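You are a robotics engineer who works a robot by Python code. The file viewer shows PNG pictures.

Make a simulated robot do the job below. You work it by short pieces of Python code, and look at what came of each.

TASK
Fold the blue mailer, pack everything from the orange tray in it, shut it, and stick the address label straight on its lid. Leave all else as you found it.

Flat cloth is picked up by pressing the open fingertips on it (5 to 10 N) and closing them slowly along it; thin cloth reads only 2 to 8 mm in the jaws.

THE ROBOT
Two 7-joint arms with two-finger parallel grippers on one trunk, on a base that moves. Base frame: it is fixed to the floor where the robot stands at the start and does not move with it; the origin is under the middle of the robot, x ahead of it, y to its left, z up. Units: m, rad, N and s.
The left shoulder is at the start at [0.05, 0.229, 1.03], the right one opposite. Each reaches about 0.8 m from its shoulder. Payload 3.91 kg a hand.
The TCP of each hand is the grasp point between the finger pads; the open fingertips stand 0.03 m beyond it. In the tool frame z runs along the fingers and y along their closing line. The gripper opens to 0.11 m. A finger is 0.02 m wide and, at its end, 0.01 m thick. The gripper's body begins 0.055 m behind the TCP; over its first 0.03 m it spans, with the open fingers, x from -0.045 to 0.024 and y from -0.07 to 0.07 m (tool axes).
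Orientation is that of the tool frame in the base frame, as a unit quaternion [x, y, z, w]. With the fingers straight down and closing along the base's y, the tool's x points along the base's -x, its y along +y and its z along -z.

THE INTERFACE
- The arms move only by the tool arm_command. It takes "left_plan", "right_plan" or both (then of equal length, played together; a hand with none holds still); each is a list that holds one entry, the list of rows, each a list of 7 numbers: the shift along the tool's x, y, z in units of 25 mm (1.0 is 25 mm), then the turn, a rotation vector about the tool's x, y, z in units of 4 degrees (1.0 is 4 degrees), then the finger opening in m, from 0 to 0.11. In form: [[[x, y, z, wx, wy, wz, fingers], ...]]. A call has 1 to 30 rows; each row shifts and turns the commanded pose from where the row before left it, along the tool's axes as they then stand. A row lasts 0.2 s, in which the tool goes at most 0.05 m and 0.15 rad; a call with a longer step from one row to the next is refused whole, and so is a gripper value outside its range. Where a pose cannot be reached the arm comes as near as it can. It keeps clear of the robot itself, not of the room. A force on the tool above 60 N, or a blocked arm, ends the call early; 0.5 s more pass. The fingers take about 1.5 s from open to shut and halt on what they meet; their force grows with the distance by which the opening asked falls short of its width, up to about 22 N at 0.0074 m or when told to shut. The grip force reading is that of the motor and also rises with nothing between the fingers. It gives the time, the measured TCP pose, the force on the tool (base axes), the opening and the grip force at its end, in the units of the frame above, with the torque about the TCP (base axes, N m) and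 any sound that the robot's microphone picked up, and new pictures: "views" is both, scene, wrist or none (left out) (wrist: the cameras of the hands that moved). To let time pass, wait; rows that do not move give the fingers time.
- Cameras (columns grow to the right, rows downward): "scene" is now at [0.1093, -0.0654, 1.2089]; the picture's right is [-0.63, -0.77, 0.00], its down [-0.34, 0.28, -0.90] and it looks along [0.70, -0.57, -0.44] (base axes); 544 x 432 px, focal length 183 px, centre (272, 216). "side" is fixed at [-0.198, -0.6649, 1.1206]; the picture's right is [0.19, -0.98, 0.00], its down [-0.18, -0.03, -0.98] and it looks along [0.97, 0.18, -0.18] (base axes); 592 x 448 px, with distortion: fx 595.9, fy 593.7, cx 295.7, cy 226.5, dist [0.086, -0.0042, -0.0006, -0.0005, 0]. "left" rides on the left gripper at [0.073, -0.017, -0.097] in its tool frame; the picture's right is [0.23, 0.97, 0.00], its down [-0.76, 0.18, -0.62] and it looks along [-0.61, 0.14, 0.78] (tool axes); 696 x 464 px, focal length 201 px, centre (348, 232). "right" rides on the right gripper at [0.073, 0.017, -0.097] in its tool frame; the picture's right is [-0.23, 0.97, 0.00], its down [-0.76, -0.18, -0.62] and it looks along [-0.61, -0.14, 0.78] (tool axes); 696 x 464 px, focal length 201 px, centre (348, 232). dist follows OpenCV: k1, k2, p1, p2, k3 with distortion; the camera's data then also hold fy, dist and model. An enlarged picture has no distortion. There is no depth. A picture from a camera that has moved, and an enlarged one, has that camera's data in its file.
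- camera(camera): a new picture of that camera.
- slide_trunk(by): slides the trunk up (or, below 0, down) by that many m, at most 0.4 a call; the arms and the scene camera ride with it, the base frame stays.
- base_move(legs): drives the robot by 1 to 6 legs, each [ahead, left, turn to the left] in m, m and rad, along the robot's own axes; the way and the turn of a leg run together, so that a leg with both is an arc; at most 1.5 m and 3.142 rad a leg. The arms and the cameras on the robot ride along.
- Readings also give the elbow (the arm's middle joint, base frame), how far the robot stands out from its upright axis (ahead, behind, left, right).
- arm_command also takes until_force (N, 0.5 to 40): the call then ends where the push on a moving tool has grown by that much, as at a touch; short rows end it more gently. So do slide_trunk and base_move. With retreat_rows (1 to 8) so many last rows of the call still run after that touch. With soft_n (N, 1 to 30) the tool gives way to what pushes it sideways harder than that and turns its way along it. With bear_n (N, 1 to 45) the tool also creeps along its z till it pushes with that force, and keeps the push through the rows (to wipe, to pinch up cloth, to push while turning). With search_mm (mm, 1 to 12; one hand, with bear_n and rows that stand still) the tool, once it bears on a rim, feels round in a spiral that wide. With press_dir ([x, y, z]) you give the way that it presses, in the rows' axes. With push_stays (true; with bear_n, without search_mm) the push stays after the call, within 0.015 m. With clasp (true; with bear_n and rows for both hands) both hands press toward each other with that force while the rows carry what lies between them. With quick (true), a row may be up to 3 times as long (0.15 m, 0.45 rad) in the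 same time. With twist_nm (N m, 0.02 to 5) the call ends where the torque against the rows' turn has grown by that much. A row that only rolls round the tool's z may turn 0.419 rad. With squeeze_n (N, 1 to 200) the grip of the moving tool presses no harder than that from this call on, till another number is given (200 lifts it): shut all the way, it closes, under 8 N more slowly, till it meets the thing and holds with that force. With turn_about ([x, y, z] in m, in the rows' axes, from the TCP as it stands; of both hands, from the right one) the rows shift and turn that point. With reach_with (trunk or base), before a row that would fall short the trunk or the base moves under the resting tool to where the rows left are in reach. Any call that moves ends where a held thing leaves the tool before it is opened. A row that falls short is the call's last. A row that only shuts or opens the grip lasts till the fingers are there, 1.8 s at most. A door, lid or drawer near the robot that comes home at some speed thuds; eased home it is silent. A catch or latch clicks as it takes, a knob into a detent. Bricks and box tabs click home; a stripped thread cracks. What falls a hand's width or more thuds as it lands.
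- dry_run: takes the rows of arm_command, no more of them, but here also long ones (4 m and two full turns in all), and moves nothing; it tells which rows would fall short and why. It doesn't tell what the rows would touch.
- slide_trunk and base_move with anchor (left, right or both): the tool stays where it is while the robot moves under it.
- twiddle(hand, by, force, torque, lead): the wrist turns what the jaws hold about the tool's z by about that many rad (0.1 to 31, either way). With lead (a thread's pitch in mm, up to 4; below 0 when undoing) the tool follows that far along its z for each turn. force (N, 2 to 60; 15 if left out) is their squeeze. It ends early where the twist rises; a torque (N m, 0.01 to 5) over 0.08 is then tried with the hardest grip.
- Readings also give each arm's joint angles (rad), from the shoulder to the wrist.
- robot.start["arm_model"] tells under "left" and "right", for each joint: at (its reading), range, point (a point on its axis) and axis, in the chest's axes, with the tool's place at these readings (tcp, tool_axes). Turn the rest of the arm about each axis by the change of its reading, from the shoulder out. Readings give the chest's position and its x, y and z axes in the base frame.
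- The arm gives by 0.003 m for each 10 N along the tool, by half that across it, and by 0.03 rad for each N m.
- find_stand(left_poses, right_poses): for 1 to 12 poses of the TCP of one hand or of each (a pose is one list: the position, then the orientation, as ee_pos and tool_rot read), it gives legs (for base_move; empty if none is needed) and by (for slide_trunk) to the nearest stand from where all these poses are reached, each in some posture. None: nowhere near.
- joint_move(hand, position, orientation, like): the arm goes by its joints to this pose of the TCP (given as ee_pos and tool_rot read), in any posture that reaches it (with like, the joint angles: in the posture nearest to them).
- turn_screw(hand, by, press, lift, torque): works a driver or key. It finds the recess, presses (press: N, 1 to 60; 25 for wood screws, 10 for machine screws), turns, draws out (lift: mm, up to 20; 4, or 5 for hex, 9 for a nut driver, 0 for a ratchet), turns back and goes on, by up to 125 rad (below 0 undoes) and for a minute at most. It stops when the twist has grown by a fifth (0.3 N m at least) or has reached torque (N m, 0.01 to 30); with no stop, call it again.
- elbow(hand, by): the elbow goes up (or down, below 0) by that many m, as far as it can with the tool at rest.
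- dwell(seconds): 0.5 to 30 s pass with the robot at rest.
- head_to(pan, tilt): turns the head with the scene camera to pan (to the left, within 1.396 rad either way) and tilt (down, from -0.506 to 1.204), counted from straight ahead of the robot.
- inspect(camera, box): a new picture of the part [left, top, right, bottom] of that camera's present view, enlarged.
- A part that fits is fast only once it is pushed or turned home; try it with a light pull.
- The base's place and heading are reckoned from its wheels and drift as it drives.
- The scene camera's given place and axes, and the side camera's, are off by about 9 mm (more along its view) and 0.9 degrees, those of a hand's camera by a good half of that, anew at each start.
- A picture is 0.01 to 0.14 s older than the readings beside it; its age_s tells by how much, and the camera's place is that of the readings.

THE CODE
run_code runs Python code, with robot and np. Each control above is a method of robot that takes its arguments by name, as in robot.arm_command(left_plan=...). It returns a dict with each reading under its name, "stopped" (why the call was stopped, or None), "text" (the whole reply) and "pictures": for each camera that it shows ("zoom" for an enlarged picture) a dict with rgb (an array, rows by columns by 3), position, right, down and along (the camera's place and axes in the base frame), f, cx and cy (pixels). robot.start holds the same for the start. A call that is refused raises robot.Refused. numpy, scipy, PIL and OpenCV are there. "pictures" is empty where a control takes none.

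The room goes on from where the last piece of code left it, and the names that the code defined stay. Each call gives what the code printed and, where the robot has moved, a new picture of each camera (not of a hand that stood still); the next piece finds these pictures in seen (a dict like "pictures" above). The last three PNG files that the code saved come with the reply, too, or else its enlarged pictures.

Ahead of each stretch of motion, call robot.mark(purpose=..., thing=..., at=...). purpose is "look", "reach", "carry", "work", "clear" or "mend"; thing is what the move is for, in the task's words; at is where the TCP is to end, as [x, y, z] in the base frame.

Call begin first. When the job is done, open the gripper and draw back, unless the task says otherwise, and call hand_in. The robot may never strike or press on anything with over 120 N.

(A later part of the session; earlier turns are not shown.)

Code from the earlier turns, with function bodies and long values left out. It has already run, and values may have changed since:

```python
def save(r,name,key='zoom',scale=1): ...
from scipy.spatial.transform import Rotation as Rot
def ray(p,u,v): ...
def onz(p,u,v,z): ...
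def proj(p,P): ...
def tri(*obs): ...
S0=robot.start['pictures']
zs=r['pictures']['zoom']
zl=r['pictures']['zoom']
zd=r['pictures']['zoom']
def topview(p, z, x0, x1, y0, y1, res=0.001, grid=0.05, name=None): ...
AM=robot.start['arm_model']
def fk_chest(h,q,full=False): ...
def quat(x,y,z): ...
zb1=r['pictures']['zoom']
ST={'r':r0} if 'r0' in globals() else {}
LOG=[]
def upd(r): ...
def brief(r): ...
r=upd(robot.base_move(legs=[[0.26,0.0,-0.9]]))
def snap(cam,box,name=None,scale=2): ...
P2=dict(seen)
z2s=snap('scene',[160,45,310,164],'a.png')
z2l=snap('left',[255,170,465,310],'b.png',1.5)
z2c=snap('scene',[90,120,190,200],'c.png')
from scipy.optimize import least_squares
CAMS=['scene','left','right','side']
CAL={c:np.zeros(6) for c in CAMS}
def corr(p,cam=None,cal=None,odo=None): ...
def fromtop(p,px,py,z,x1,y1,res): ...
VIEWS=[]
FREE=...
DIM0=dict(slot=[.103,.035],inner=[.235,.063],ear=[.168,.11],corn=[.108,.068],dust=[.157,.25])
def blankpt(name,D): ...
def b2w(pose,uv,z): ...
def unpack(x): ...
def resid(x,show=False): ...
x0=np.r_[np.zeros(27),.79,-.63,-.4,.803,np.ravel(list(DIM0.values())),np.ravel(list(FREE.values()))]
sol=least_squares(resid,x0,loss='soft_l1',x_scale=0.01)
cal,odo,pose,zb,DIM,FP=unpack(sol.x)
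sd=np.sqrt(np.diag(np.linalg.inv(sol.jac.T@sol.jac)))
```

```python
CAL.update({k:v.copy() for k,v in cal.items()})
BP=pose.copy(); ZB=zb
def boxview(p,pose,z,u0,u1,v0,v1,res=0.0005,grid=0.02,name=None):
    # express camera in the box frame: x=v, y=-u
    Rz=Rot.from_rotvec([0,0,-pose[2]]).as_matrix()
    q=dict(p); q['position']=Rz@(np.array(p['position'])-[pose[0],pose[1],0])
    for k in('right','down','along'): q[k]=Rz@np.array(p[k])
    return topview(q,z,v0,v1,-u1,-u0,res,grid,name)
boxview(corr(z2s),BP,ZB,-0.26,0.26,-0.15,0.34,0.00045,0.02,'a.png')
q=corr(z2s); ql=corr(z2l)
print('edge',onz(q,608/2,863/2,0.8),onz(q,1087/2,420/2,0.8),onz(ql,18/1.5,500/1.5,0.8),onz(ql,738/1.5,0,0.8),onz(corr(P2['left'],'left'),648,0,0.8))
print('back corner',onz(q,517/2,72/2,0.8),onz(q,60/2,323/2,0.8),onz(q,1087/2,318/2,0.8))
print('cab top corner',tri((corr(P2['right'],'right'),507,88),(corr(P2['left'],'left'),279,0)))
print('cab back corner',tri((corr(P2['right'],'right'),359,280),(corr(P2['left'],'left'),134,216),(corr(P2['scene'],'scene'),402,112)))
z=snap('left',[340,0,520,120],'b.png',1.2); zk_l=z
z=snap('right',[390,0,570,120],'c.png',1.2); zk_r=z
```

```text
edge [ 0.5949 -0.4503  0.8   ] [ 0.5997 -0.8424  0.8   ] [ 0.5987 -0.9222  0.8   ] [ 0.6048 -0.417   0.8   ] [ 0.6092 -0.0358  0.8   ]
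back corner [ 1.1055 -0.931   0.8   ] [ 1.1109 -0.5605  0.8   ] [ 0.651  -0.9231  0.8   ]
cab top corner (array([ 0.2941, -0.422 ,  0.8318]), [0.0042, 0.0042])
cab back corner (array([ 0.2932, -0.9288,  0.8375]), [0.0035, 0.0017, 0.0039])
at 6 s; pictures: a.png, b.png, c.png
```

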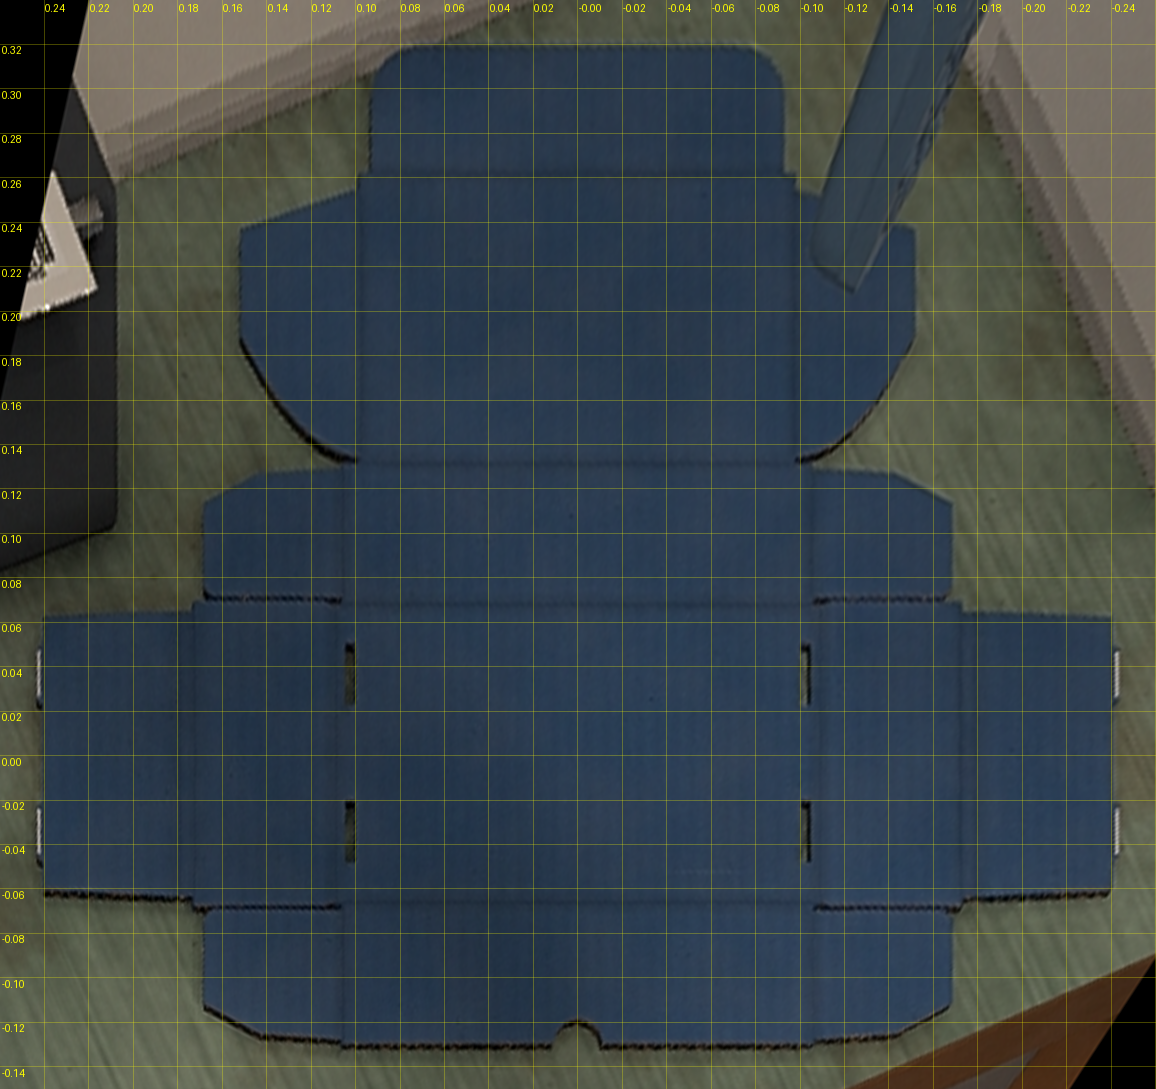

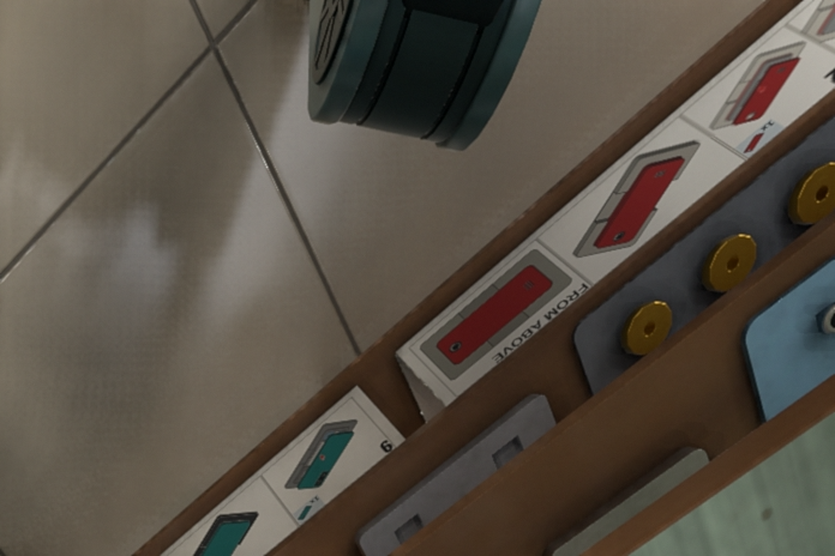

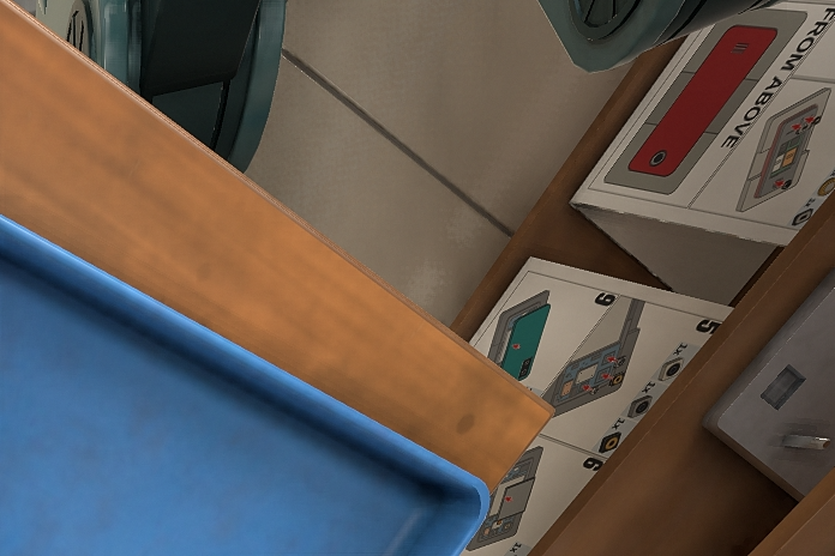

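```python
k,e=tri((corr(zk_l),315/1.2,122/1.2),(corr(zk_r),585/1.2,72/1.2)); print(k,e)
def torobot(P):
    A=np.array(ST['chest axes']); return A.T@(np.array(P)-np.array([*ST['chest position'][:2],0]))
print(torobot(k), torobot(onz(corr(zk_l),465/1.2,149/1.2,k[2])), onz(corr(zk_l),465/1.2,149/1.2,k[2]))
print('chk fk', [np.array(ST['chest axes'])@fk_chest(h,ST[h+'_joint angles'])[0]+ST['chest position']-ST[h+'_ee_pos'] for h in('left','right')])
print('bottle',onz(corr(P2['right'],'right'),112,135,0.835), onz(corr(P2['right'],'right'),5,150,1.0))

def cur(h): return np.array(ST[h+'_ee_pos'],float),Rot.from_quat(ST[h+'_tool_rot']).as_matrix()
def tip(h):
    p,R=cur(h); return p+0.03*R[:,2]
def Rz(a): return Rot.from_rotvec([0,0,a]).as_matrix()
RDOWN=np.diag([-1.,1,-1])
def ori(head,tilt=0,roll=0,side=0):
    """fingers lean forward (along heading, deg) by tilt from straight down; roll about the tool's z; side: lean about the heading"""
    d=np.radians
    return Rz(d(head))@Rot.from_rotvec([d(side),0,0]).as_matrix()@Rot.from_rotvec([0,-d(tilt),0]).as_matrix()@RDOWN@Rz(d(roll))
def W(tp,R,g):  # waypoint given by the fingertip end
    return (np.array(tp,float)-0.03*R[:,2],R,g)
def ang(Ra,Rb): return np.linalg.norm(Rot.from_matrix(Ra.T@Rb).as_rotvec())
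def path(start,wps,v=0.04,w=0.12,blend=0.0,n=None,ease=True):
    """poses, one a row, from start through the waypoints; corners rounded by blend (m)"""
    pts=[start]+list(wps); P=[];Q=[];G=[];S=[0]
    fine=[pts[0]]
    for a,b in zip(pts[:-1],pts[1:]):
        L=max(np.linalg.norm(b[0]-a[0])/v,ang(a[1],b[1])/w,abs(b[2]-a[2])/0.016,1e-3); m=max(1,int(np.ceil(L*20)))
        rv=Rot.from_matrix(a[1].T@b[1]).as_rotvec()
        for i in range(1,m+1):
            t=i/m; fine.append((a[0]+(b[0]-a[0])*t,a[1]@Rot.from_rotvec(rv*t).as_matrix(),a[2]+(b[2]-a[2])*t)); S.append(S[-1]+L/m)
    S=np.array(S); P=np.array([f[0] for f in fine]); G=np.array([f[2] for f in fine])
    Q=Rot.from_matrix([f[1] for f in fine]).as_quat()
    for i in range(1,len(Q)):
        if Q[i]@Q[i-1]<0: Q[i]*=-1
    X=np.c_[P,Q,G]
    def at(s): return np.array([np.interp(s,S,X[:,j]) for j in range(8)]).T
    T=S[-1]
    N=n or max(1,int(np.ceil(T+(1.0 if ease and T>1.5 else 0)-1e-6)))
    out=[]
    for i in range(1,N+1):
        t=i/N
        if ease and N>2:
            e=min(0.3,1.0/N); k=1/(1-e)
            t=k*t*t/(2*e) if t<e else (1-k*(1-t)**2/(2*e) if t>1-e else k*(t-e/2))
        s=t*T; hw=min(blend/v,s,T-s)
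        x=at(np.linspace(s-hw,s+hw,15)).mean(0) if hw>1e-6 else at(s)
        out.append((x[:3],Rot.from_quat(x[3:7]).as_matrix(),float(np.clip(x[7],0,0.11))))
    return out
def torows(start,poses):
    rows=[];p,R=start[:2]
    for q,S,g in poses:
        rows.append([*map(float,R.T@(q-p)/0.025),*map(float,np.degrees(Rot.from_matrix(R.T@S).as_rotvec())/4),float(g)]); p,R=q,S
    return rows
GR={'left':0.11,'right':0.11}
def st(h): return (*cur(h),GR[h])
def run(left=None,right=None,quiet=False,**kw):
    n=max(len(left or []),len(right or [])); H={h:list(p)+[p[-1]]*(n-len(p)) for h,p in(('left',left),('right',right)) if p}
    k=int(np.ceil(n/30)); m=int(np.ceil(n/k))
    for i in range(0,n,m):
        a={h+'_plan':[torows(st(h),p[i:i+m])] for h,p in H.items()}
        r=upd(robot.arm_command(**a,**kw))
        for h,p in H.items(): GR[h]=p[i:i+m][-1][2]
        if r['stopped']: break
    LOG.append(r)
    if not quiet:
        brief(r)
        for h,p in H.items(): print('  ',h,'rows',n,'err',(cur(h)[0]-p[-1][0]).round(4),round(ang(cur(h)[1],p[-1][1]),3))
    return r
def dry(left=None,right=None):
    n=max(len(left or []),len(right or [])); idx=np.unique(np.round(np.linspace(0,n-1,min(n,30))).astype(int))
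    a={h+'_plan':[torows(st(h),[p[min(i,len(p)-1)] for i in idx])] for h,p in(('left',left),('right',right)) if p}
    r=robot.dry_run(**a); print(r['text']); return r
def ik(h,p,R,q0,chest=None,it=60):
    c,A=chest or (np.array(ST['chest position']),np.array(ST['chest axes']))
    pc=A.T@(p-c); Rc=A.T@R; q=np.array(q0,float); rg=np.array(AM[h]['range'])
    for _ in range(it):
        T,TR,pts,ax=fk_chest(h,q,True)
        e=np.r_[pc-T,0.3*Rot.from_matrix(Rc@TR.T).as_rotvec()]
        if np.linalg.norm(e)<2e-4: break
        J=np.r_[np.cross(ax,T-pts).T,0.3*ax.T]
        mid=rg.mean(1); half=(rg[:,1]-rg[:,0])/2; s=(q-mid)/half
        Wi=np.diag(np.maximum(1-s**8,0.02))
        Jp=Wi@J.T@np.linalg.inv(J@Wi@J.T+1e-4*np.eye(6))
        dq=Jp@e+(np.eye(7)-Jp@J)@(-0.1*s**7)
        q=np.clip(q+dq*min(1,0.2/np.abs(dq).max()),rg[:,0],rg[:,1])
    return q,np.linalg.norm(e),(A@pts.T).T+c
def sim(h,poses,q0=None,chest=None,every=5):
    q=np.array(q0 if q0 is not None else ST[h+'_joint angles'])
    for i,(p,R,g) in enumerate(poses):
        q,e,pts=ik(h,p,R,q,chest)
        if i%every==0 or i==len(poses)-1 or e>0.003: print(i,'e%.3f'%e,q.round(2),'el',pts[3].round(2),'wr',pts[5].round(2))
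    return q
```

```text
[ 0.4394 -0.2006  0.3982] [0.0041, 0.0041]
[ 0.0581 -0.2264  0.3983] [ 0.1513 -0.245   0.3983] [ 0.5108 -0.138   0.3982]
chk fk [array([0.0413, 0.6597, 0.0017]), array([ 0.6125,  0.4544, -0.0002])]
bottle [-0.273  -0.7473  0.835 ] [-0.2277 -0.7007  1.    ]
at 6 s; pictures: none, as the robot has not moved
```

```python
def chest_now(): return (np.array(ST['chest position']),np.array(ST['chest axes']).T)
def torobot(P):
    c,A=chest_now(); return A.T@(np.array(P)-np.array([c[0],c[1],0]))
_ik=ik
def ik(h,p,R,q0,chest=None,it=60): return _ik(h,p,R,q0,chest or chest_now(),it)
print(torobot(k), torobot(onz(corr(zk_l),465/1.2,149/1.2,k[2])))
c,A=chest_now()
print('chk fk', [A@fk_chest(h,ST[h+'_joint angles'])[0]+c-ST[h+'_ee_pos'] for h in('left','right')])
def B(u,v,z=0,pose=None): return b2w(BP if pose is None else pose,(u,v),ZB+z)
CH=(np.array([0.29,-0.15,1.11]),Rz(-0.919))
ph=np.degrees(BP[2])
PA=np.array([0.655,-0.53,-np.pi/2])
s0=(cur('left')[0]+[0.066,-0.041,0],cur('left')[1],0.11)
pl=path(s0,[W(B(-0.035,0,0.05),ori(ph,25),0.09),W(B(-0.035,0,0.0),ori(ph,25),0.09),W(B(-0.035,0,0,PA),ori(-90,15),0.09)])
qL=sim('left',pl,chest=CH,every=3)
s1=(cur('right')[0]+[0.066,-0.041,0],cur('right')[1],0.11)
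print()
pr=path(s1,[W(B(0.13,-0.2,0.1,PA),ori(-45,40),0),W(B(0.07,-0.115,-0.025,PA),ori(-45,40),0),W(B(0.07,-0.06,0.04,PA),ori(-45,40),0),W(B(0.25,-0.06,0.1,PA),ori(0,50),0),W(B(0.08,0.13,-0.03,PA),ori(0,60),0),W(B(0.08,0.04,0.08,PA),ori(0,60),0),W(B(0.23,0.0,-0.025,PA),ori(0,40),0)])
qR=sim('right',pr,chest=CH,every=3)
```

```text
[0.2037 0.115  0.3981] [0.1975 0.2098 0.3982]
chk fk [array([ 0.0006, -0.0005,  0.0019]), array([-0.0004,  0.0004,  0.0001])]
0 e0.000 [ 1.94  0.17 -1.46  1.45 -1.25  1.78 -1.78] el [ 0.7  -0.26  1.22] wr [ 0.53 -0.5   1.29]
3 e0.000 [ 1.87  0.25 -1.64  1.43 -1.45  1.61 -1.8 ] el [ 0.73 -0.25  1.2 ] wr [ 0.59 -0.52  1.22]
6 e0.000 [ 1.76  0.27 -1.77  1.28 -1.65  1.43 -1.79] el [ 0.73 -0.25  1.16] wr [ 0.65 -0.54  1.14]
9 e0.000 [ 1.6   0.19 -1.85  0.95 -1.81  1.24 -1.8 ] el [ 0.72 -0.27  1.11] wr [ 0.71 -0.57  1.06]
12 e0.000 [ 1.52  0.24 -1.87  1.04 -1.87  1.13 -1.89] el [ 0.73 -0.26  1.09] wr [ 0.71 -0.55  1.  ]
15 e0.000 [ 1.53  0.36 -1.85  1.27 -1.84  1.09 -2.14] el [ 0.75 -0.23  1.09] wr [ 0.7  -0.51  1.01]
18 e0.000 [ 1.54  0.45 -1.83  1.42 -1.78  1.06 -2.45] el [ 0.77 -0.21  1.09] wr [ 0.7  -0.49  1.01]
21 e0.000 [ 1.54  0.49 -1.83  1.51 -1.69  1.06 -2.73] el [ 0.78 -0.2   1.1 ] wr [ 0.69 -0.47  1.02]

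0 e0.000 [ 0.36  2.02  0.08  2.14  2.17 -1.68  0.54] el [-0.1  -0.47  1.24] wr [ 0.17 -0.6   1.3 ]
3 e0.000 [ 0.12  2.15  0.36  2.46  2.15 -1.26  0.9 ] el [-0.07 -0.48  1.29] wr [ 0.23 -0.5   1.25]
4 e0.009 [-0.17  2.12  0.68  2.51  2.03 -1.26  1.14] el [-0.04 -0.52  1.28] wr [ 0.26 -0.48  1.23]
5 e0.034 [-0.4   2.21  0.91  2.51  1.92 -1.2   1.36] el [ 0.   -0.54  1.29] wr [ 0.28 -0.46  1.23]
6 e0.047 [-0.61  2.34  1.11  2.51  1.79 -1.19  1.61] el [ 0.06 -0.57  1.29] wr [ 0.31 -0.43  1.21]
7 e0.045 [-0.86  2.5   1.31  2.51  1.62 -1.29  1.86] el [ 0.13 -0.59  1.28] wr [ 0.34 -0.4   1.19]
8 e0.064 [-1.15  2.57  1.57  2.51  1.43 -1.56  2.01] el [ 0.16 -0.61  1.24] wr [ 0.35 -0.38  1.17]
9 e0.123 [-1.15  2.57  1.56  2.51  1.32 -1.61  2.14] el [ 0.16 -0.61  1.24] wr [ 0.35 -0.39  1.16]
10 e0.188 [-1.15  2.57  1.51  2.51  1.23 -1.65  2.27] el [ 0.17 -0.62  1.23] wr [ 0.35 -0.39  1.16]
11 e0.247 [-1.15  2.57  1.33  2.51  1.16 -1.57  2.46] el [ 0.17 -0.62  1.22] wr [ 0.35 -0.4   1.14]
12 e0.323 [-1.15  2.57  1.31  2.51  1.09 -1.66  2.61] el [ 0.17 -0.62  1.22] wr [ 0.35 -0.4   1.13]
13 e0.324 [-1.15  2.57  1.22  2.51  0.96 -1.64  2.59] el [ 0.17 -0.62  1.21] wr [ 0.35 -0.41  1.11]
14 e0.328 [-1.15  2.57  1.13  2.45  0.84 -1.6   2.54] el [ 0.17 -0.62  1.21] wr [ 0.36 -0.42  1.1 ]
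15 e0.338 [-1.15  2.57  1.05  2.39  0.74 -1.55  2.51] el [ 0.17 -0.62  1.21] wr [ 0.37 -0.44  1.08]
16 e0.352 [-1.15  2.57  0.98  2.33  0.65 -1.49  2.48] el [ 0.17 -0.62  1.21] wr [ 0.38 -0.46  1.07]
17 e0.312 [-1.15  2.57  0.99  2.27  0.68 -1.4   2.37] el [ 0.17 -0.62  1.21] wr [ 0.39 -0.47  1.07]
18 e0.261 [-1.15  2.57  1.03  2.22  0.75 -1.32  2.24] el [ 0.17 -0.62  1.21] wr [ 0.4  -0.48  1.08]
19 e0.210 [-1.15  2.57  1.02  2.26  0.72 -1.26  2.13] el [ 0.17 -0.62  1.21] wr [ 0.4  -0.48  1.08]
20 e0.156 [-1.15  2.57  0.98  2.33  0.62 -1.19  2.06] el [ 0.17 -0.62  1.21] wr [ 0.38 -0.46  1.07]
21 e0.100 [-1.15  2.57  0.92  2.41  0.52 -1.11  1.98] el [ 0.17 -0.62  1.21] wr [ 0.36 -0.45  1.06]
22 e0.040 [-1.15  2.57  0.84  2.49  0.4  -1.02  1.92] el [ 0.17 -0.62  1.21] wr [ 0.33 -0.44  1.04]
23 e0.028 [-1.07  2.57  0.68  2.51  0.24 -0.89  1.93] el [ 0.14 -0.63  1.2 ] wr [ 0.32 -0.45  1.03]
24 e0.058 [-0.97  2.41  0.54  2.51  0.1  -0.72  1.84] el [ 0.11 -0.61  1.23] wr [ 0.29 -0.48  1.03]
25 e0.078 [-0.8   2.24  0.34  2.51 -0.02 -0.5   1.72] el [ 0.04 -0.6   1.23] wr [ 0.25 -0.51  1.04]
26 e0.015 [-0.89  2.28  0.36  2.51 -0.18 -0.46  1.85] el [ 0.06 -0.61  1.23] wr [ 0.26 -0.5   1.02]
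27 e0.000 [-1.02  2.29  0.45  2.41 -0.26 -0.42  1.89] el [ 0.07 -0.62  1.2 ] wr [ 0.27 -0.52  1.  ]
30 e0.052 [-1.12  2.57  0.3   1.96 -1.05 -0.55  2.91] el [ 0.14 -0.63  1.2 ] wr [ 0.34 -0.61  0.97]
31 e0.091 [-1.15  2.57  0.47  1.82 -1.12 -0.43  2.89] el [ 0.16 -0.62  1.2 ] wr [ 0.35 -0.64  0.97]
32 e0.147 [-1.15  2.57  0.53  1.7  -1.21 -0.43  2.97] el [ 0.16 -0.62  1.2 ] wr [ 0.36 -0.68  0.99]
33 e0.140 [-1.15  2.57  0.55  1.7  -1.19 -0.41  2.96] el [ 0.16 -0.62  1.2 ] wr [ 0.37 -0.67  0.99]
34 e0.096 [-1.15  2.57  0.55  1.8  -1.06 -0.39  2.86] el [ 0.16 -0.62  1.2 ] wr [ 0.37 -0.64  0.99]
35 e0.054 [-1.15  2.57  0.6   1.9  -0.82 -0.36  2.64] el [ 0.16 -0.62  1.2 ] wr [ 0.38 -0.61  0.99]
36 e0.016 [-1.15  2.57  0.66  2.   -0.53 -0.35  2.37] el [ 0.16 -0.62  1.2 ] wr [ 0.38 -0.57  1.  ]
37 e0.017 [-1.12  2.57  0.54  2.07 -0.56 -0.39  2.41] el [ 0.15 -0.63  1.2 ] wr [ 0.36 -0.57  0.99]
38 e0.005 [-1.1   2.57  0.45  2.14 -0.53 -0.41  2.38] el [ 0.15 -0.63  1.2 ] wr [ 0.33 -0.56  0.98]
39 e0.004 [-1.11  2.57  0.4   2.19 -0.46 -0.42  2.26] el [ 0.14 -0.63  1.2 ] wr [ 0.31 -0.55  0.97]
41 e0.004 [-1.12  2.57  0.27  2.26 -0.45 -0.47  2.23] el [ 0.14 -0.63  1.2 ] wr [ 0.28 -0.53  0.95]
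at 6 s; pictures: none, as the robot has not moved
```

```python
CH=(np.array([0.295,-0.135,1.11]),Rz(-0.919))
rng=np.random.default_rng(0)
def allik(h,p,R,chest=None,n=60,show=6):
    rg=np.array(AM[h]['range']); out=[]
    for _ in range(n):
        q,e,pts=ik(h,p,R,rng.uniform(rg[:,0],rg[:,1]),chest,40)
        if e<1e-3: out.append((min((q-rg[:,0]).min(),(rg[:,1]-q).min()),q,pts))
    out.sort(key=lambda o:-o[0]); sel=[]
    for o in out:
        if all(np.abs(o[1]-s[1]).max()>0.7 for s in sel): sel.append(o)
    for m,q,pts in sel[:show]: print('   m%.2f'%m,q.round(2),'el',pts[3].round(2),'wr',pts[5].round(2))
    if not sel: print('   none')
    return sel
tests={'front':W(B(0.07,-0.115,-0.025,PA),ori(-45,40),0),'back0':W(B(0.08,0.13,-0.03,PA),ori(0,60),0),'back0b':W(B(0.08,0.13,-0.03,PA),ori(-20,55),0),'back1':W(B(0.08,0.04,0.08,PA),ori(0,60),0),'side':W(B(0.23,0.0,-0.025,PA),ori(0,40),0),'straddle':W(B(0.1,0.0,0.02,PA),ori(-90,0),0),'straddle2':W(B(0.1,0.0,0.02,PA),ori(90,0),0)}
import time; t=time.time()
for k_,w in tests.items():
    print(k_); allik('right',w[0],w[1],CH,30)
print(time.time()-t)
```

```text
front
   m0.37 [ 1.51 -0.01 -2.08  1.94 -2.49  1.42 -1.04] el [ 0.35 -0.55  1.08] wr [ 0.49 -0.32  0.95]
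   m0.36 [ 0.26 -0.03 -1.03  1.94 -0.33 -1.65  0.83] el [ 0.22 -0.37  0.81] wr [ 0.48 -0.32  0.95]
   m0.26 [ 1.7  -0.14 -2.24  1.94  0.76 -1.27  2.28] el [ 0.37 -0.52  1.14] wr [ 0.48 -0.32  0.95]
   m0.19 [ 0.11 -0.14 -0.91  1.94  2.68  1.58 -2.49] el [ 0.22 -0.32  0.81] wr [ 0.49 -0.32  0.95]
back0
   m1.04 [ 0.96  0.75 -1.4   1.47  1.72 -0.29 -0.64] el [ 0.11 -0.59  0.98] wr [ 0.38 -0.66  0.88]
   m0.71 [ 1.26  0.74 -1.86  1.47 -0.42  0.09  1.74] el [ 0.13 -0.61  1.03] wr [ 0.38 -0.66  0.88]
   m0.49 [ 0.9   0.74 -1.31  1.47 -1.48  0.33  2.51] el [ 0.1  -0.59  0.96] wr [ 0.38 -0.66  0.88]
   m0.45 [ 0.36  0.05 -0.    1.47 -2.25  1.18  2.15] el [ 0.21 -0.42  0.83] wr [ 0.38 -0.66  0.88]
   m0.28 [ 1.25  0.74 -1.83  1.47  2.58 -0.1  -1.28] el [ 0.13 -0.61  1.03] wr [ 0.38 -0.66  0.88]
   m0.27 [ 1.45  0.67 -2.16  1.47 -2.06 -0.16 -2.74] el [ 0.15 -0.62  1.07] wr [ 0.38 -0.66  0.88]
back0b
   m0.85 [ 1.03  0.73 -1.52  1.66  0.4  -0.5   0.91] el [ 0.12 -0.6   0.99] wr [ 0.41 -0.6   0.9 ]
   m0.84 [ 0.43  0.44 -0.61  1.66  0.57 -0.81  0.04] el [ 0.13 -0.49  0.86] wr [ 0.41 -0.6   0.9 ]
   m0.40 [ 1.49  0.63 -2.16  1.66 -0.03 -0.43  1.77] el [ 0.16 -0.62  1.08] wr [ 0.41 -0.6   0.9 ]
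   m0.21 [ 0.28  0.1  -0.21  1.66 -2.65  1.    2.76] el [ 0.18 -0.41  0.82] wr [ 0.41 -0.6   0.9 ]
   m0.21 [ 0.62  0.62 -0.94  1.66 -2.58  0.67 -2.79] el [ 0.11 -0.54  0.9 ] wr [ 0.41 -0.6   0.9 ]
   m0.16 [ 0.26 -0.24  0.11  1.66  0.35 -1.15 -0.75] el [ 0.26 -0.35  0.82] wr [ 0.41 -0.6   0.9 ]
back1
   m0.54 [ 0.43  0.44 -0.48  1.97  0.9  -1.06 -0.23] el [ 0.13 -0.5   0.86] wr [ 0.38 -0.57  0.99]
   m0.53 [ 1.63  0.8  -2.04  1.97  0.38 -0.26  1.17] el [ 0.11 -0.62  1.11] wr [ 0.38 -0.57  0.99]
   m0.44 [ 1.41  0.85 -1.77  1.97 -2.43  0.35 -2.42] el [ 0.1  -0.62  1.07] wr [ 0.38 -0.57  0.99]
   m0.27 [ 1.82  0.71 -2.29  1.97 -0.2  -0.25  1.89] el [ 0.14 -0.62  1.16] wr [ 0.38 -0.57  0.99]
   m0.23 [ 0.28 -0.17 -0.    1.97 -2.53  1.51  2.42] el [ 0.25 -0.36  0.82] wr [ 0.38 -0.57  0.99]
   m0.17 [ 1.9   0.65 -2.4   1.97  2.69  0.27 -0.94] el [ 0.15 -0.62  1.18] wr [ 0.38 -0.57  0.99]
side
   m0.29 [ 1.41  1.11 -2.04  2.23 -2.45  0.52 -2.52] el [ 0.02 -0.6   1.08] wr [ 0.28 -0.53  0.95]
   m0.29 [ 0.74  1.13 -1.27  2.23  0.86 -0.73  0.25] el [-0.01 -0.56  1.  ] wr [ 0.28 -0.53  0.95]
   m0.29 [-0.08  0.11  0.02  2.23  0.64 -1.63 -0.69] el [ 0.11 -0.33  0.8 ] wr [ 0.28 -0.53  0.95]
   m0.23 [-0.04  0.53 -0.23  2.23 -2.33  1.34  2.78] el [ 0.03 -0.41  0.84] wr [ 0.28 -0.53  0.95]
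   m0.18 [ 1.71  1.   -2.39  2.23  0.46 -0.41  0.97] el [ 0.05 -0.61  1.12] wr [ 0.28 -0.53  0.95]
   m0.03 [-1.12  2.53  0.28  2.23  2.69  0.41 -0.96] el [ 0.15 -0.61  1.21] wr [ 0.28 -0.53  0.95]
straddle
   m0.65 [ 1.57  0.3  -1.79  1.52  1.59 -1.35  1.87] el [ 0.27 -0.6   1.11] wr [ 0.55 -0.53  1.04]
   m0.56 [ 1.48  0.31 -1.66  1.52 -1.65  1.45 -1.27] el [ 0.26 -0.6   1.08] wr [ 0.56 -0.53  1.04]
straddle2
   m0.68 [ 1.63  0.28 -1.87  1.52 -1.49  1.3   1.87] el [ 0.27 -0.6   1.12] wr [ 0.56 -0.53  1.04]
   m0.32 [ 1.23  0.29 -1.32  1.52  1.23 -1.69 -1.32] el [ 0.26 -0.58  1.01] wr [ 0.55 -0.53  1.04]
   m0.17 [ 1.08  0.24 -1.12  1.52 -2.08  1.83  1.75] el [ 0.26 -0.57  0.97] wr [ 0.56 -0.53  1.04]
5.925366640090942
at 6 s; pictures: none, as the robot has not moved
```

```python
robot.mark(purpose='reach',thing='blue mailer',at=[0.527,-0.48,1.11])
r=upd(robot.base_move(legs=[[0.064,0.040,0.0]])); brief(r); print(r['robot x, y, heading'],r['chest position'])
z3s=snap('scene',[175,50,345,185],'a.png')
z3l=snap('left',[255,150,465,290],'b.png',1.5)
```

```text
t=8.9 stopped=stopped in leg 1: the robot was blocked (base on something outside, ahead, 0.27 m up); the commanded pose is now the measured one
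 l p=[0.5152, -0.4753, 1.1141] tip=[ 0.5153 -0.4753  1.0841] z=[ 0. -0. -1.] F=[-0.2, 0.5, 0.5] T=[0.03, 0.03, 0.0] w=0.1102 g=0.1 el=[0.6884, -0.2461, 1.221]
 r p=[0.149, -0.591, 1.1127] tip=[ 0.149  -0.5911  1.0827] z=[-0. -0. -1.] F=[1.2, -0.3, 0.4] T=[0.01, -0.01, -0.01] w=0.1098 g=0.2 el=[-0.1124, -0.4536, 1.2419]
 stops so far: 1
 stopped in leg 1: the robot was blocked (base on something outside, ahead, 0.27 m up); the commanded pose is now the measured one
[0.2778, -0.1285, -0.918] [0.2827, -0.1299, 1.11]
at 9 s; pictures: scene, right, left, side, a.png, b.png
```

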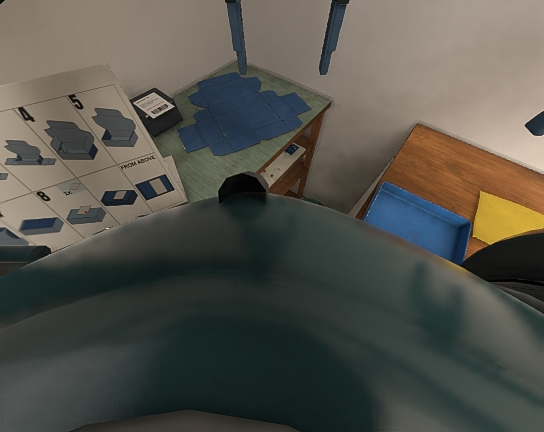

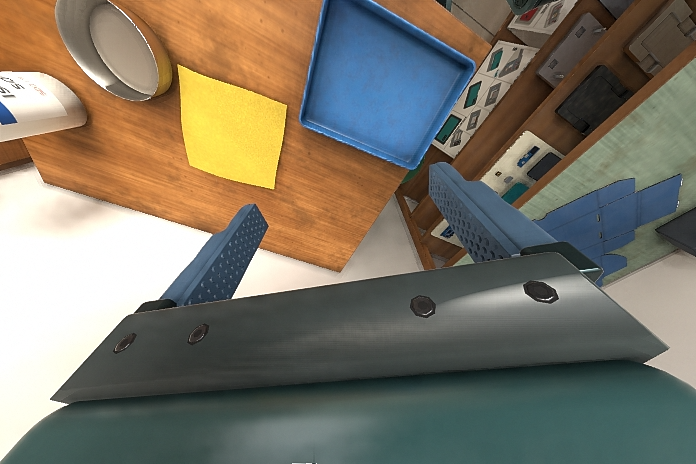

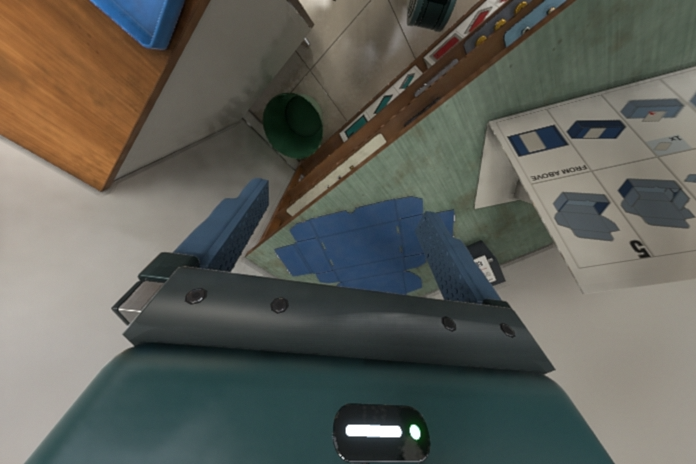

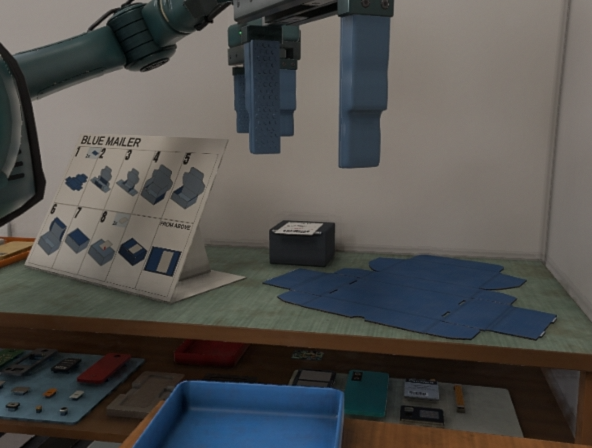

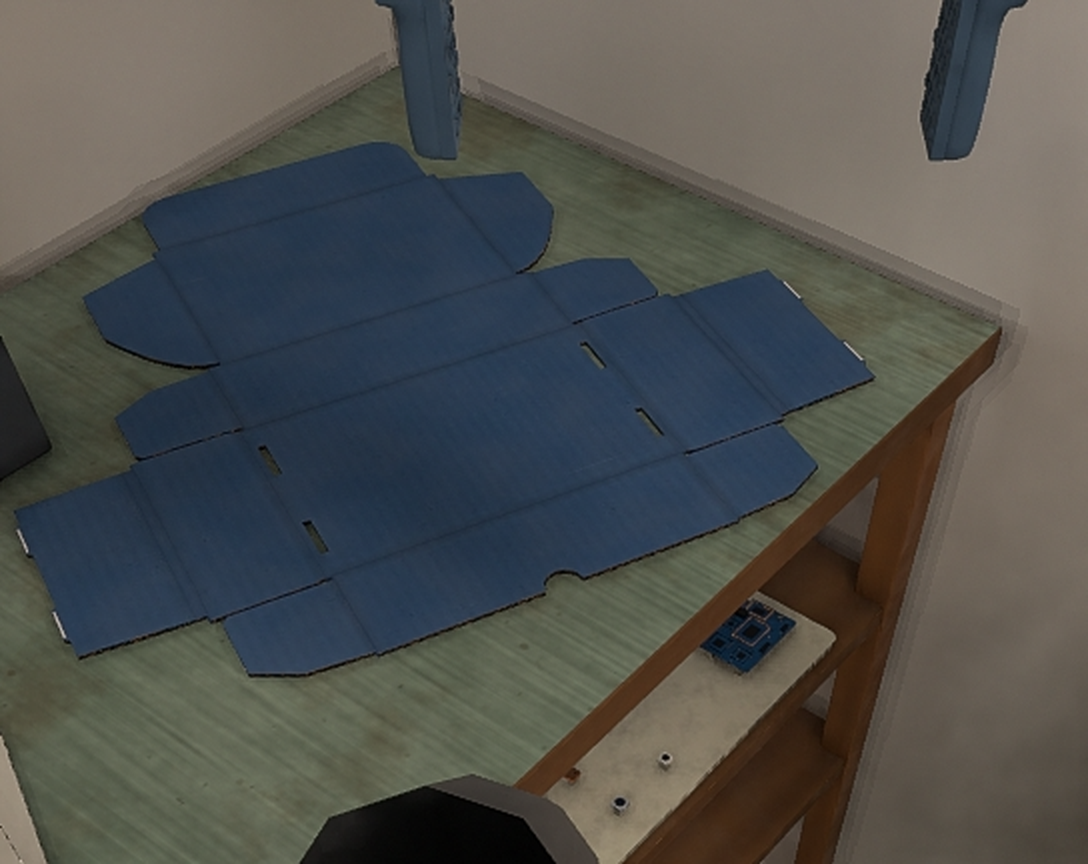

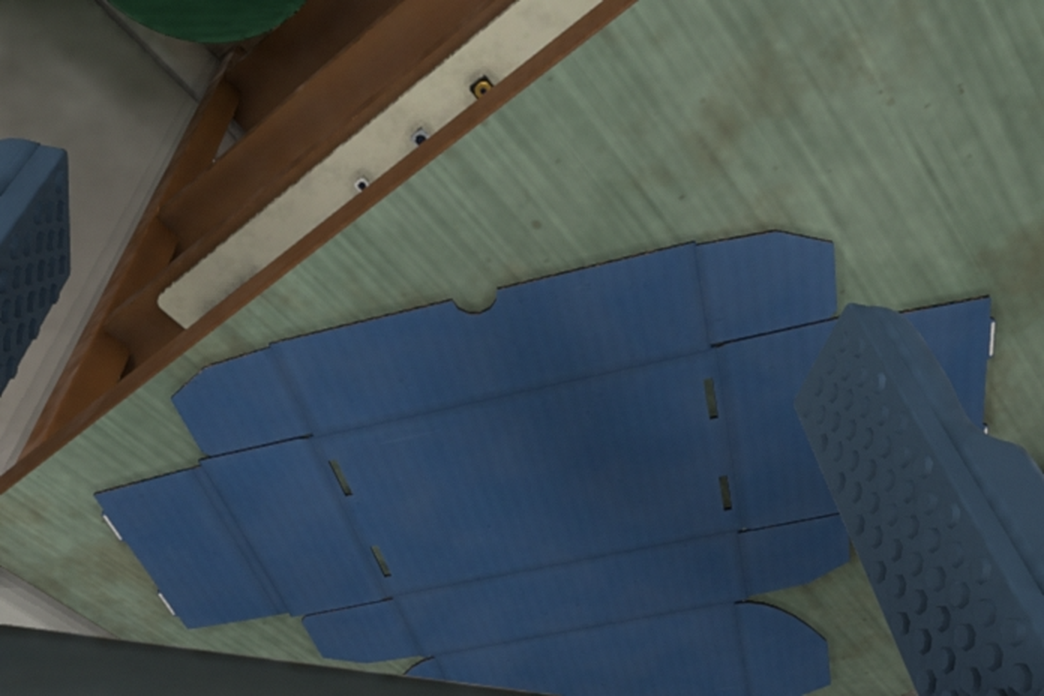

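```python
VIEWS=[(p,c,s,sc,o) for p,c,s,sc,o in VIEWS]
VIEWS.append((z3s,'scene',2,2,dict(slotLF=(315,536),slotLB=(269,460),slotRF=(650,421),slotRB=(593,355),innerLF=(78,655),innerLB=(16,511),innerRF=(873,377),innerRB=(767,270),earLF=(247,673),earRF=(817,466),earLB=(116,417),earRB=(628,259),dustL=(83,298),dustR=(522,172),cornLF=(331,578),cornRF=(686,453),cornLB=(242,429),cornRB=(573,323),s2=(620,803),s3=(665,759))))
VIEWS.append((z3l,'left',2,1.5,dict(slotLF=(711,398),slotLB=(726,493),slotRF=(340,477),slotRB=(380,560),innerRF=(96,494),innerLF=(990,296),innerRB=(188,628),earRF=(172,398),earLF=(833,242),cornLF=(711,346),cornRF=(311,436),cornLB=(737,531),cornRB=(393,598),s1=(482,88),s2=(420,136),s3=(362,184))))
def unpack(x):
    cal={c:x[6*i:6*i+6] for i,c in enumerate(CAMS)}; i=24
    odo={0:x[i:i+3]+x[-3:],1:x[-3:],2:np.zeros(3)}; i+=3
    pose=x[i:i+3]; z=x[i+3]; i+=4
    D={}
    for k in DIM0: D[k]=x[i:i+2]; i+=2
    F={}
    for k in FREE: F[k]=x[i:i+3]; i+=3
    return cal,odo,pose,z,D,F
_res=resid
def resid2(x,show=False): return np.r_[_res(x,show),x[-3:]/[.006,.006,.006]]
sol=least_squares(resid2,np.r_[sol.x,0,0,0],loss='soft_l1',x_scale=0.01); resid2(sol.x,True)
cal,odo,pose,zb,DIM,FP=unpack(sol.x)
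sd=np.sqrt(np.diag(np.linalg.inv(sol.jac.T@sol.jac)))
print(cal,odo,pose,zb,DIM,FP,sep='\n'); print('sd pose,z',sd[27:31],sd[31:35])
CAL.update({k:v.copy() for k,v in cal.items()}); BP=pose.copy(); ZB=zb
q=corr(z3s); ql=corr(z3l)
print('edge',onz(q,516/2,785/2,ZB-.003),onz(q,1000/2,328/2,ZB-.003),onz(ql,0,493/1.5,ZB-.003),onz(ql,638/1.5,0,ZB-.003))
ph=np.degrees(BP[2])
PM=np.array([0.665,-0.555,np.radians(-48)])
pl=path(st('left'),[W(B(-0.055,0,0.06),ori(ph,25),0.07),W(B(-0.055,0,0.0),ori(ph,25),0.07),W(B(-0.055,0,0,PM),ori(-48,15),0.07),W(B(-0.055,0,0,PA),ori(-90,28),0.07)])
sim('left',pl,every=3); dry(left=pl)
```

```text
scene 1 1.6 0.41
left 1 1.8 0.57
scene 0 1.6 0.48
left 0 1.2 0.71
side 0 1.7 0.45
scene 0 3.4 0.99
scene 1 0.7 0.4
side 0 1.1 0.6
left 1 2.7 1.02
scene 1 0.4 0.15
scene 0 0.5 0.21
scene 2 2.0 0.45
left 2 2.5 0.87
{'scene': array([ 0.0055,  0.0041, -0.0084, -0.0016, -0.0026, -0.0048]), 'left': array([ 0.0026,  0.0003,  0.0008, -0.0025,  0.0029,  0.0135]), 'right': array([ 0.,  0.,  0.,  0.,  0., -0.]), 'side': array([-0.0089,  0.0077,  0.0064, -0.0045, -0.0114,  0.0004])}
{0: array([-0.0044, -0.001 , -0.0141]), 1: array([-0.0053,  0.0014,  0.0002]), 2: array([0., 0., 0.])}
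[ 0.7799 -0.6363 -0.4244]
0.8028583175083142
{'slot': array([0.1019, 0.035 ]), 'inner': array([0.2387, 0.0605]), 'ear': array([0.167 , 0.1121]), 'corn': array([0.1059, 0.0684]), 'dust': array([0.1511, 0.2344])}
{'foot': array([ 0.8514, -0.3545,  0.8025]), 'labelR': array([ 0.9306, -0.4695,  0.8731]), 'labelL': array([ 0.9314, -0.3931,  0.8745]), 's1': array([ 0.6442, -0.5574,  0.6173]), 's2': array([ 0.6452, -0.6086,  0.6131]), 's3': array([ 0.6444, -0.6586,  0.6125]), 'cardBR': array([ 0.6751, -0.2728,  0.8065]), 'cardTR': array([ 0.8135, -0.3366,  1.0652])}
sd pose,z [0.005  0.0031 0.0025 0.0044] [0.0008 0.0004 0.0018 0.0006]
edge [ 0.5982 -0.467   0.7999] [ 0.5936 -0.9216  0.7999] [ 0.592  -0.8696  0.7999] [ 0.5988 -0.4476  0.7999]
0 e0.000 [ 1.94  0.17 -1.46  1.44 -1.25  1.78 -1.78] el [ 0.7  -0.24  1.22] wr [ 0.53 -0.48  1.29]
3 e0.000 [ 1.87  0.26 -1.64  1.42 -1.45  1.61 -1.81] el [ 0.72 -0.23  1.2 ] wr [ 0.59 -0.5   1.22]
6 e0.000 [ 1.75  0.27 -1.78  1.25 -1.66  1.43 -1.81] el [ 0.73 -0.23  1.16] wr [ 0.66 -0.52  1.14]
9 e0.000 [ 1.59  0.18 -1.85  0.91 -1.81  1.23 -1.83] el [ 0.71 -0.25  1.11] wr [ 0.72 -0.55  1.06]
12 e0.000 [ 1.53  0.29 -1.86  1.16 -1.85  1.17 -1.85] el [ 0.73 -0.23  1.09] wr [ 0.7  -0.51  1.01]
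15 e0.000 [ 1.54  0.43 -1.84  1.46 -1.83  1.14 -2.04] el [ 0.76 -0.19  1.1 ] wr [ 0.67 -0.47  1.01]
18 e0.000 [ 1.52  0.52 -1.84  1.53 -1.88  0.96 -2.36] el [ 0.77 -0.17  1.09] wr [ 0.69 -0.44  1.01]
21 e0.000 [ 1.52  0.58 -1.85  1.55 -1.82  0.8  -2.71] el [ 0.78 -0.15  1.09] wr [ 0.71 -0.43  1.  ]
every row is in reach
at 9 s; pictures: scene, side
```

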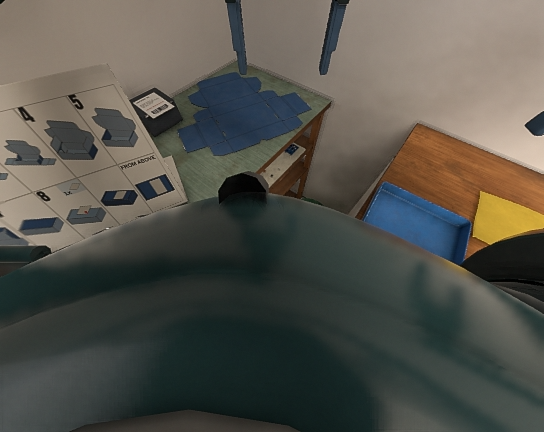

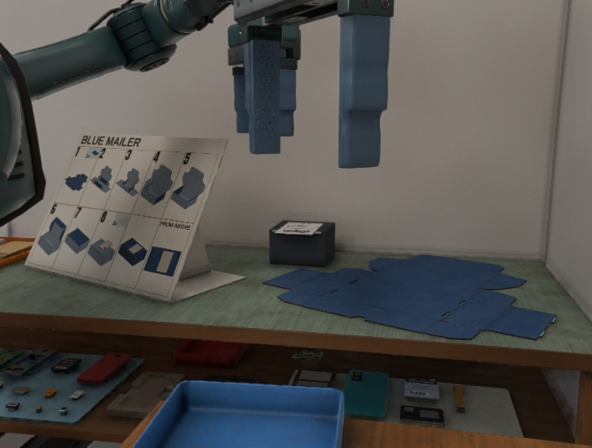

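```python
w=W(B(-0.055,0.0,0.022),ori(ph,25),0.07)
robot.mark(purpose='reach',thing='blue mailer',at=list(w[0]))
pl=path(st('left'),[W(B(-0.055,-0.03,0.09),ori(ph,22),0.07),w],blend=0.04)
r=run(left=pl); print(r['left_joint angles'])
```

```text
t=12.0 stopped=None
 l p=[0.7893, -0.5822, 0.8513] tip=[ 0.8008 -0.5874  0.8241] z=[ 0.38 -0.17 -0.91] F=[0.3, -0.2, 0.9] T=[-0.02, 0.0, 0.0] w=0.0708 g=0.1 el=[0.705, -0.2547, 1.0899]
 r p=[0.1488, -0.5922, 1.1136] tip=[ 0.1488 -0.5923  1.0836] z=[-0. -0. -1.] F=[0.6, 0.1, 0.2] T=[0.0, -0.03, 0.01] w=0.1098 g=0.0 el=[-0.1097, -0.4534, 1.239]
 left joints allow a turn about the tool's z of: [1.047, -4.887]
 stops so far: 1
   left rows 12 err [-0.0017 -0.0012 -0.0007] 0.004
[1.536, 0.164, -1.848, 0.862, -1.841, 1.194, -1.833]
at 12 s; pictures: scene, left, side
```

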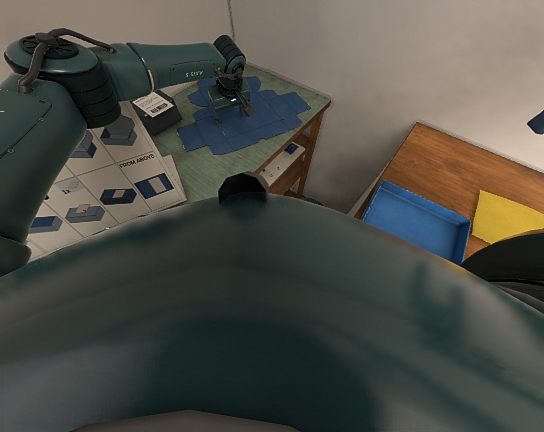

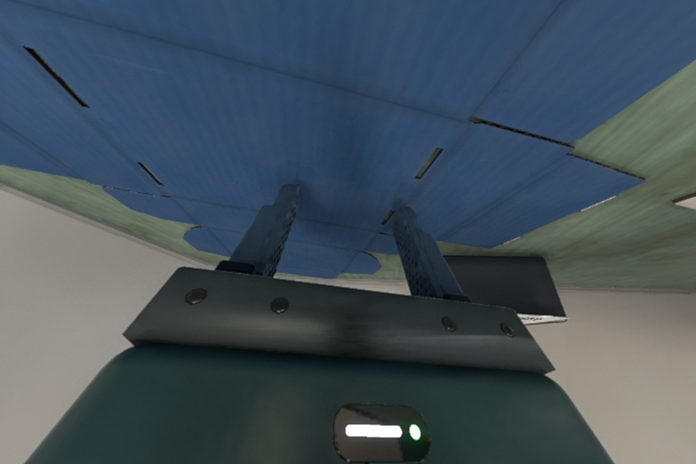

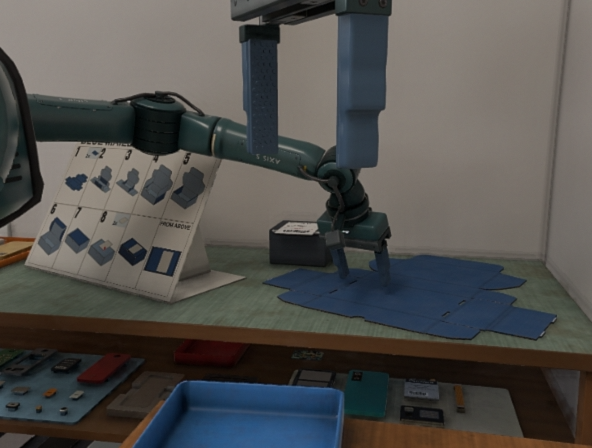

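```python
P4=dict(seen)
z4d=snap('side',[290,140,450,300],'a.png',2)
q=corr(P4['left'],'left')
for k_ in ['slotLF','slotRF','slotRB','cornLF','innerLF']: print(k_,proj(q,b2w(BP,blankpt(k_,DIM),ZB)))
z4l=snap('left',[360,90,690,310],'b.png',1.5)
p,R=cur('left')
robot.mark(purpose='reach',thing='blue mailer',at=list(p-[0,0,0.018]))
pl=path(st('left'),[(p-[0,0,0.028],R,0.07)],v=0.003,ease=False)
r=run(left=pl,until_force=4)
```

```text
slotLF [[426.3841 161.4019]]
slotRF [[59.6281 77.1423]]
slotRB [[150.6467 172.1988]]
cornLF [[468.7534 114.8579]]
innerLF [[643.6633 176.995 ]]
t=14.3 stopped=stopped in row 9 (left hand): the force on the tool changed by as much as was asked; the commanded pose now lies on the row's line, as far along as the tool got
 l p=[0.7897, -0.5826, 0.8339] tip=[ 0.8011 -0.5877  0.8066] z=[ 0.38 -0.17 -0.91] F=[-0.8, 0.3, 0.8] T=[-0.02, 0.03, 0.01] w=0.0708 g=0.1 el=[0.7026, -0.259, 1.0824]
 r p=[0.1487, -0.5921, 1.1137] tip=[ 0.1487 -0.5922  1.0837] z=[-0. -0. -1.] F=[0.2, -0.1, 0.4] T=[-0.04, -0.04, 0.02] w=0.1098 g=0.0 el=[-0.1097, -0.4534, 1.239]
 left joints allow a turn about the tool's z of: [1.047, -4.887]
 stops so far: 1
 stopped in row 9 (left hand): the force on the tool changed by as much as was asked; the commanded pose now lies on the row's line, as far along as the tool got
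   left rows 10 err [ 0.0004 -0.0004  0.0106] 0.003
at 14 s; pictures: scene, left, side, a.png, b.png
```

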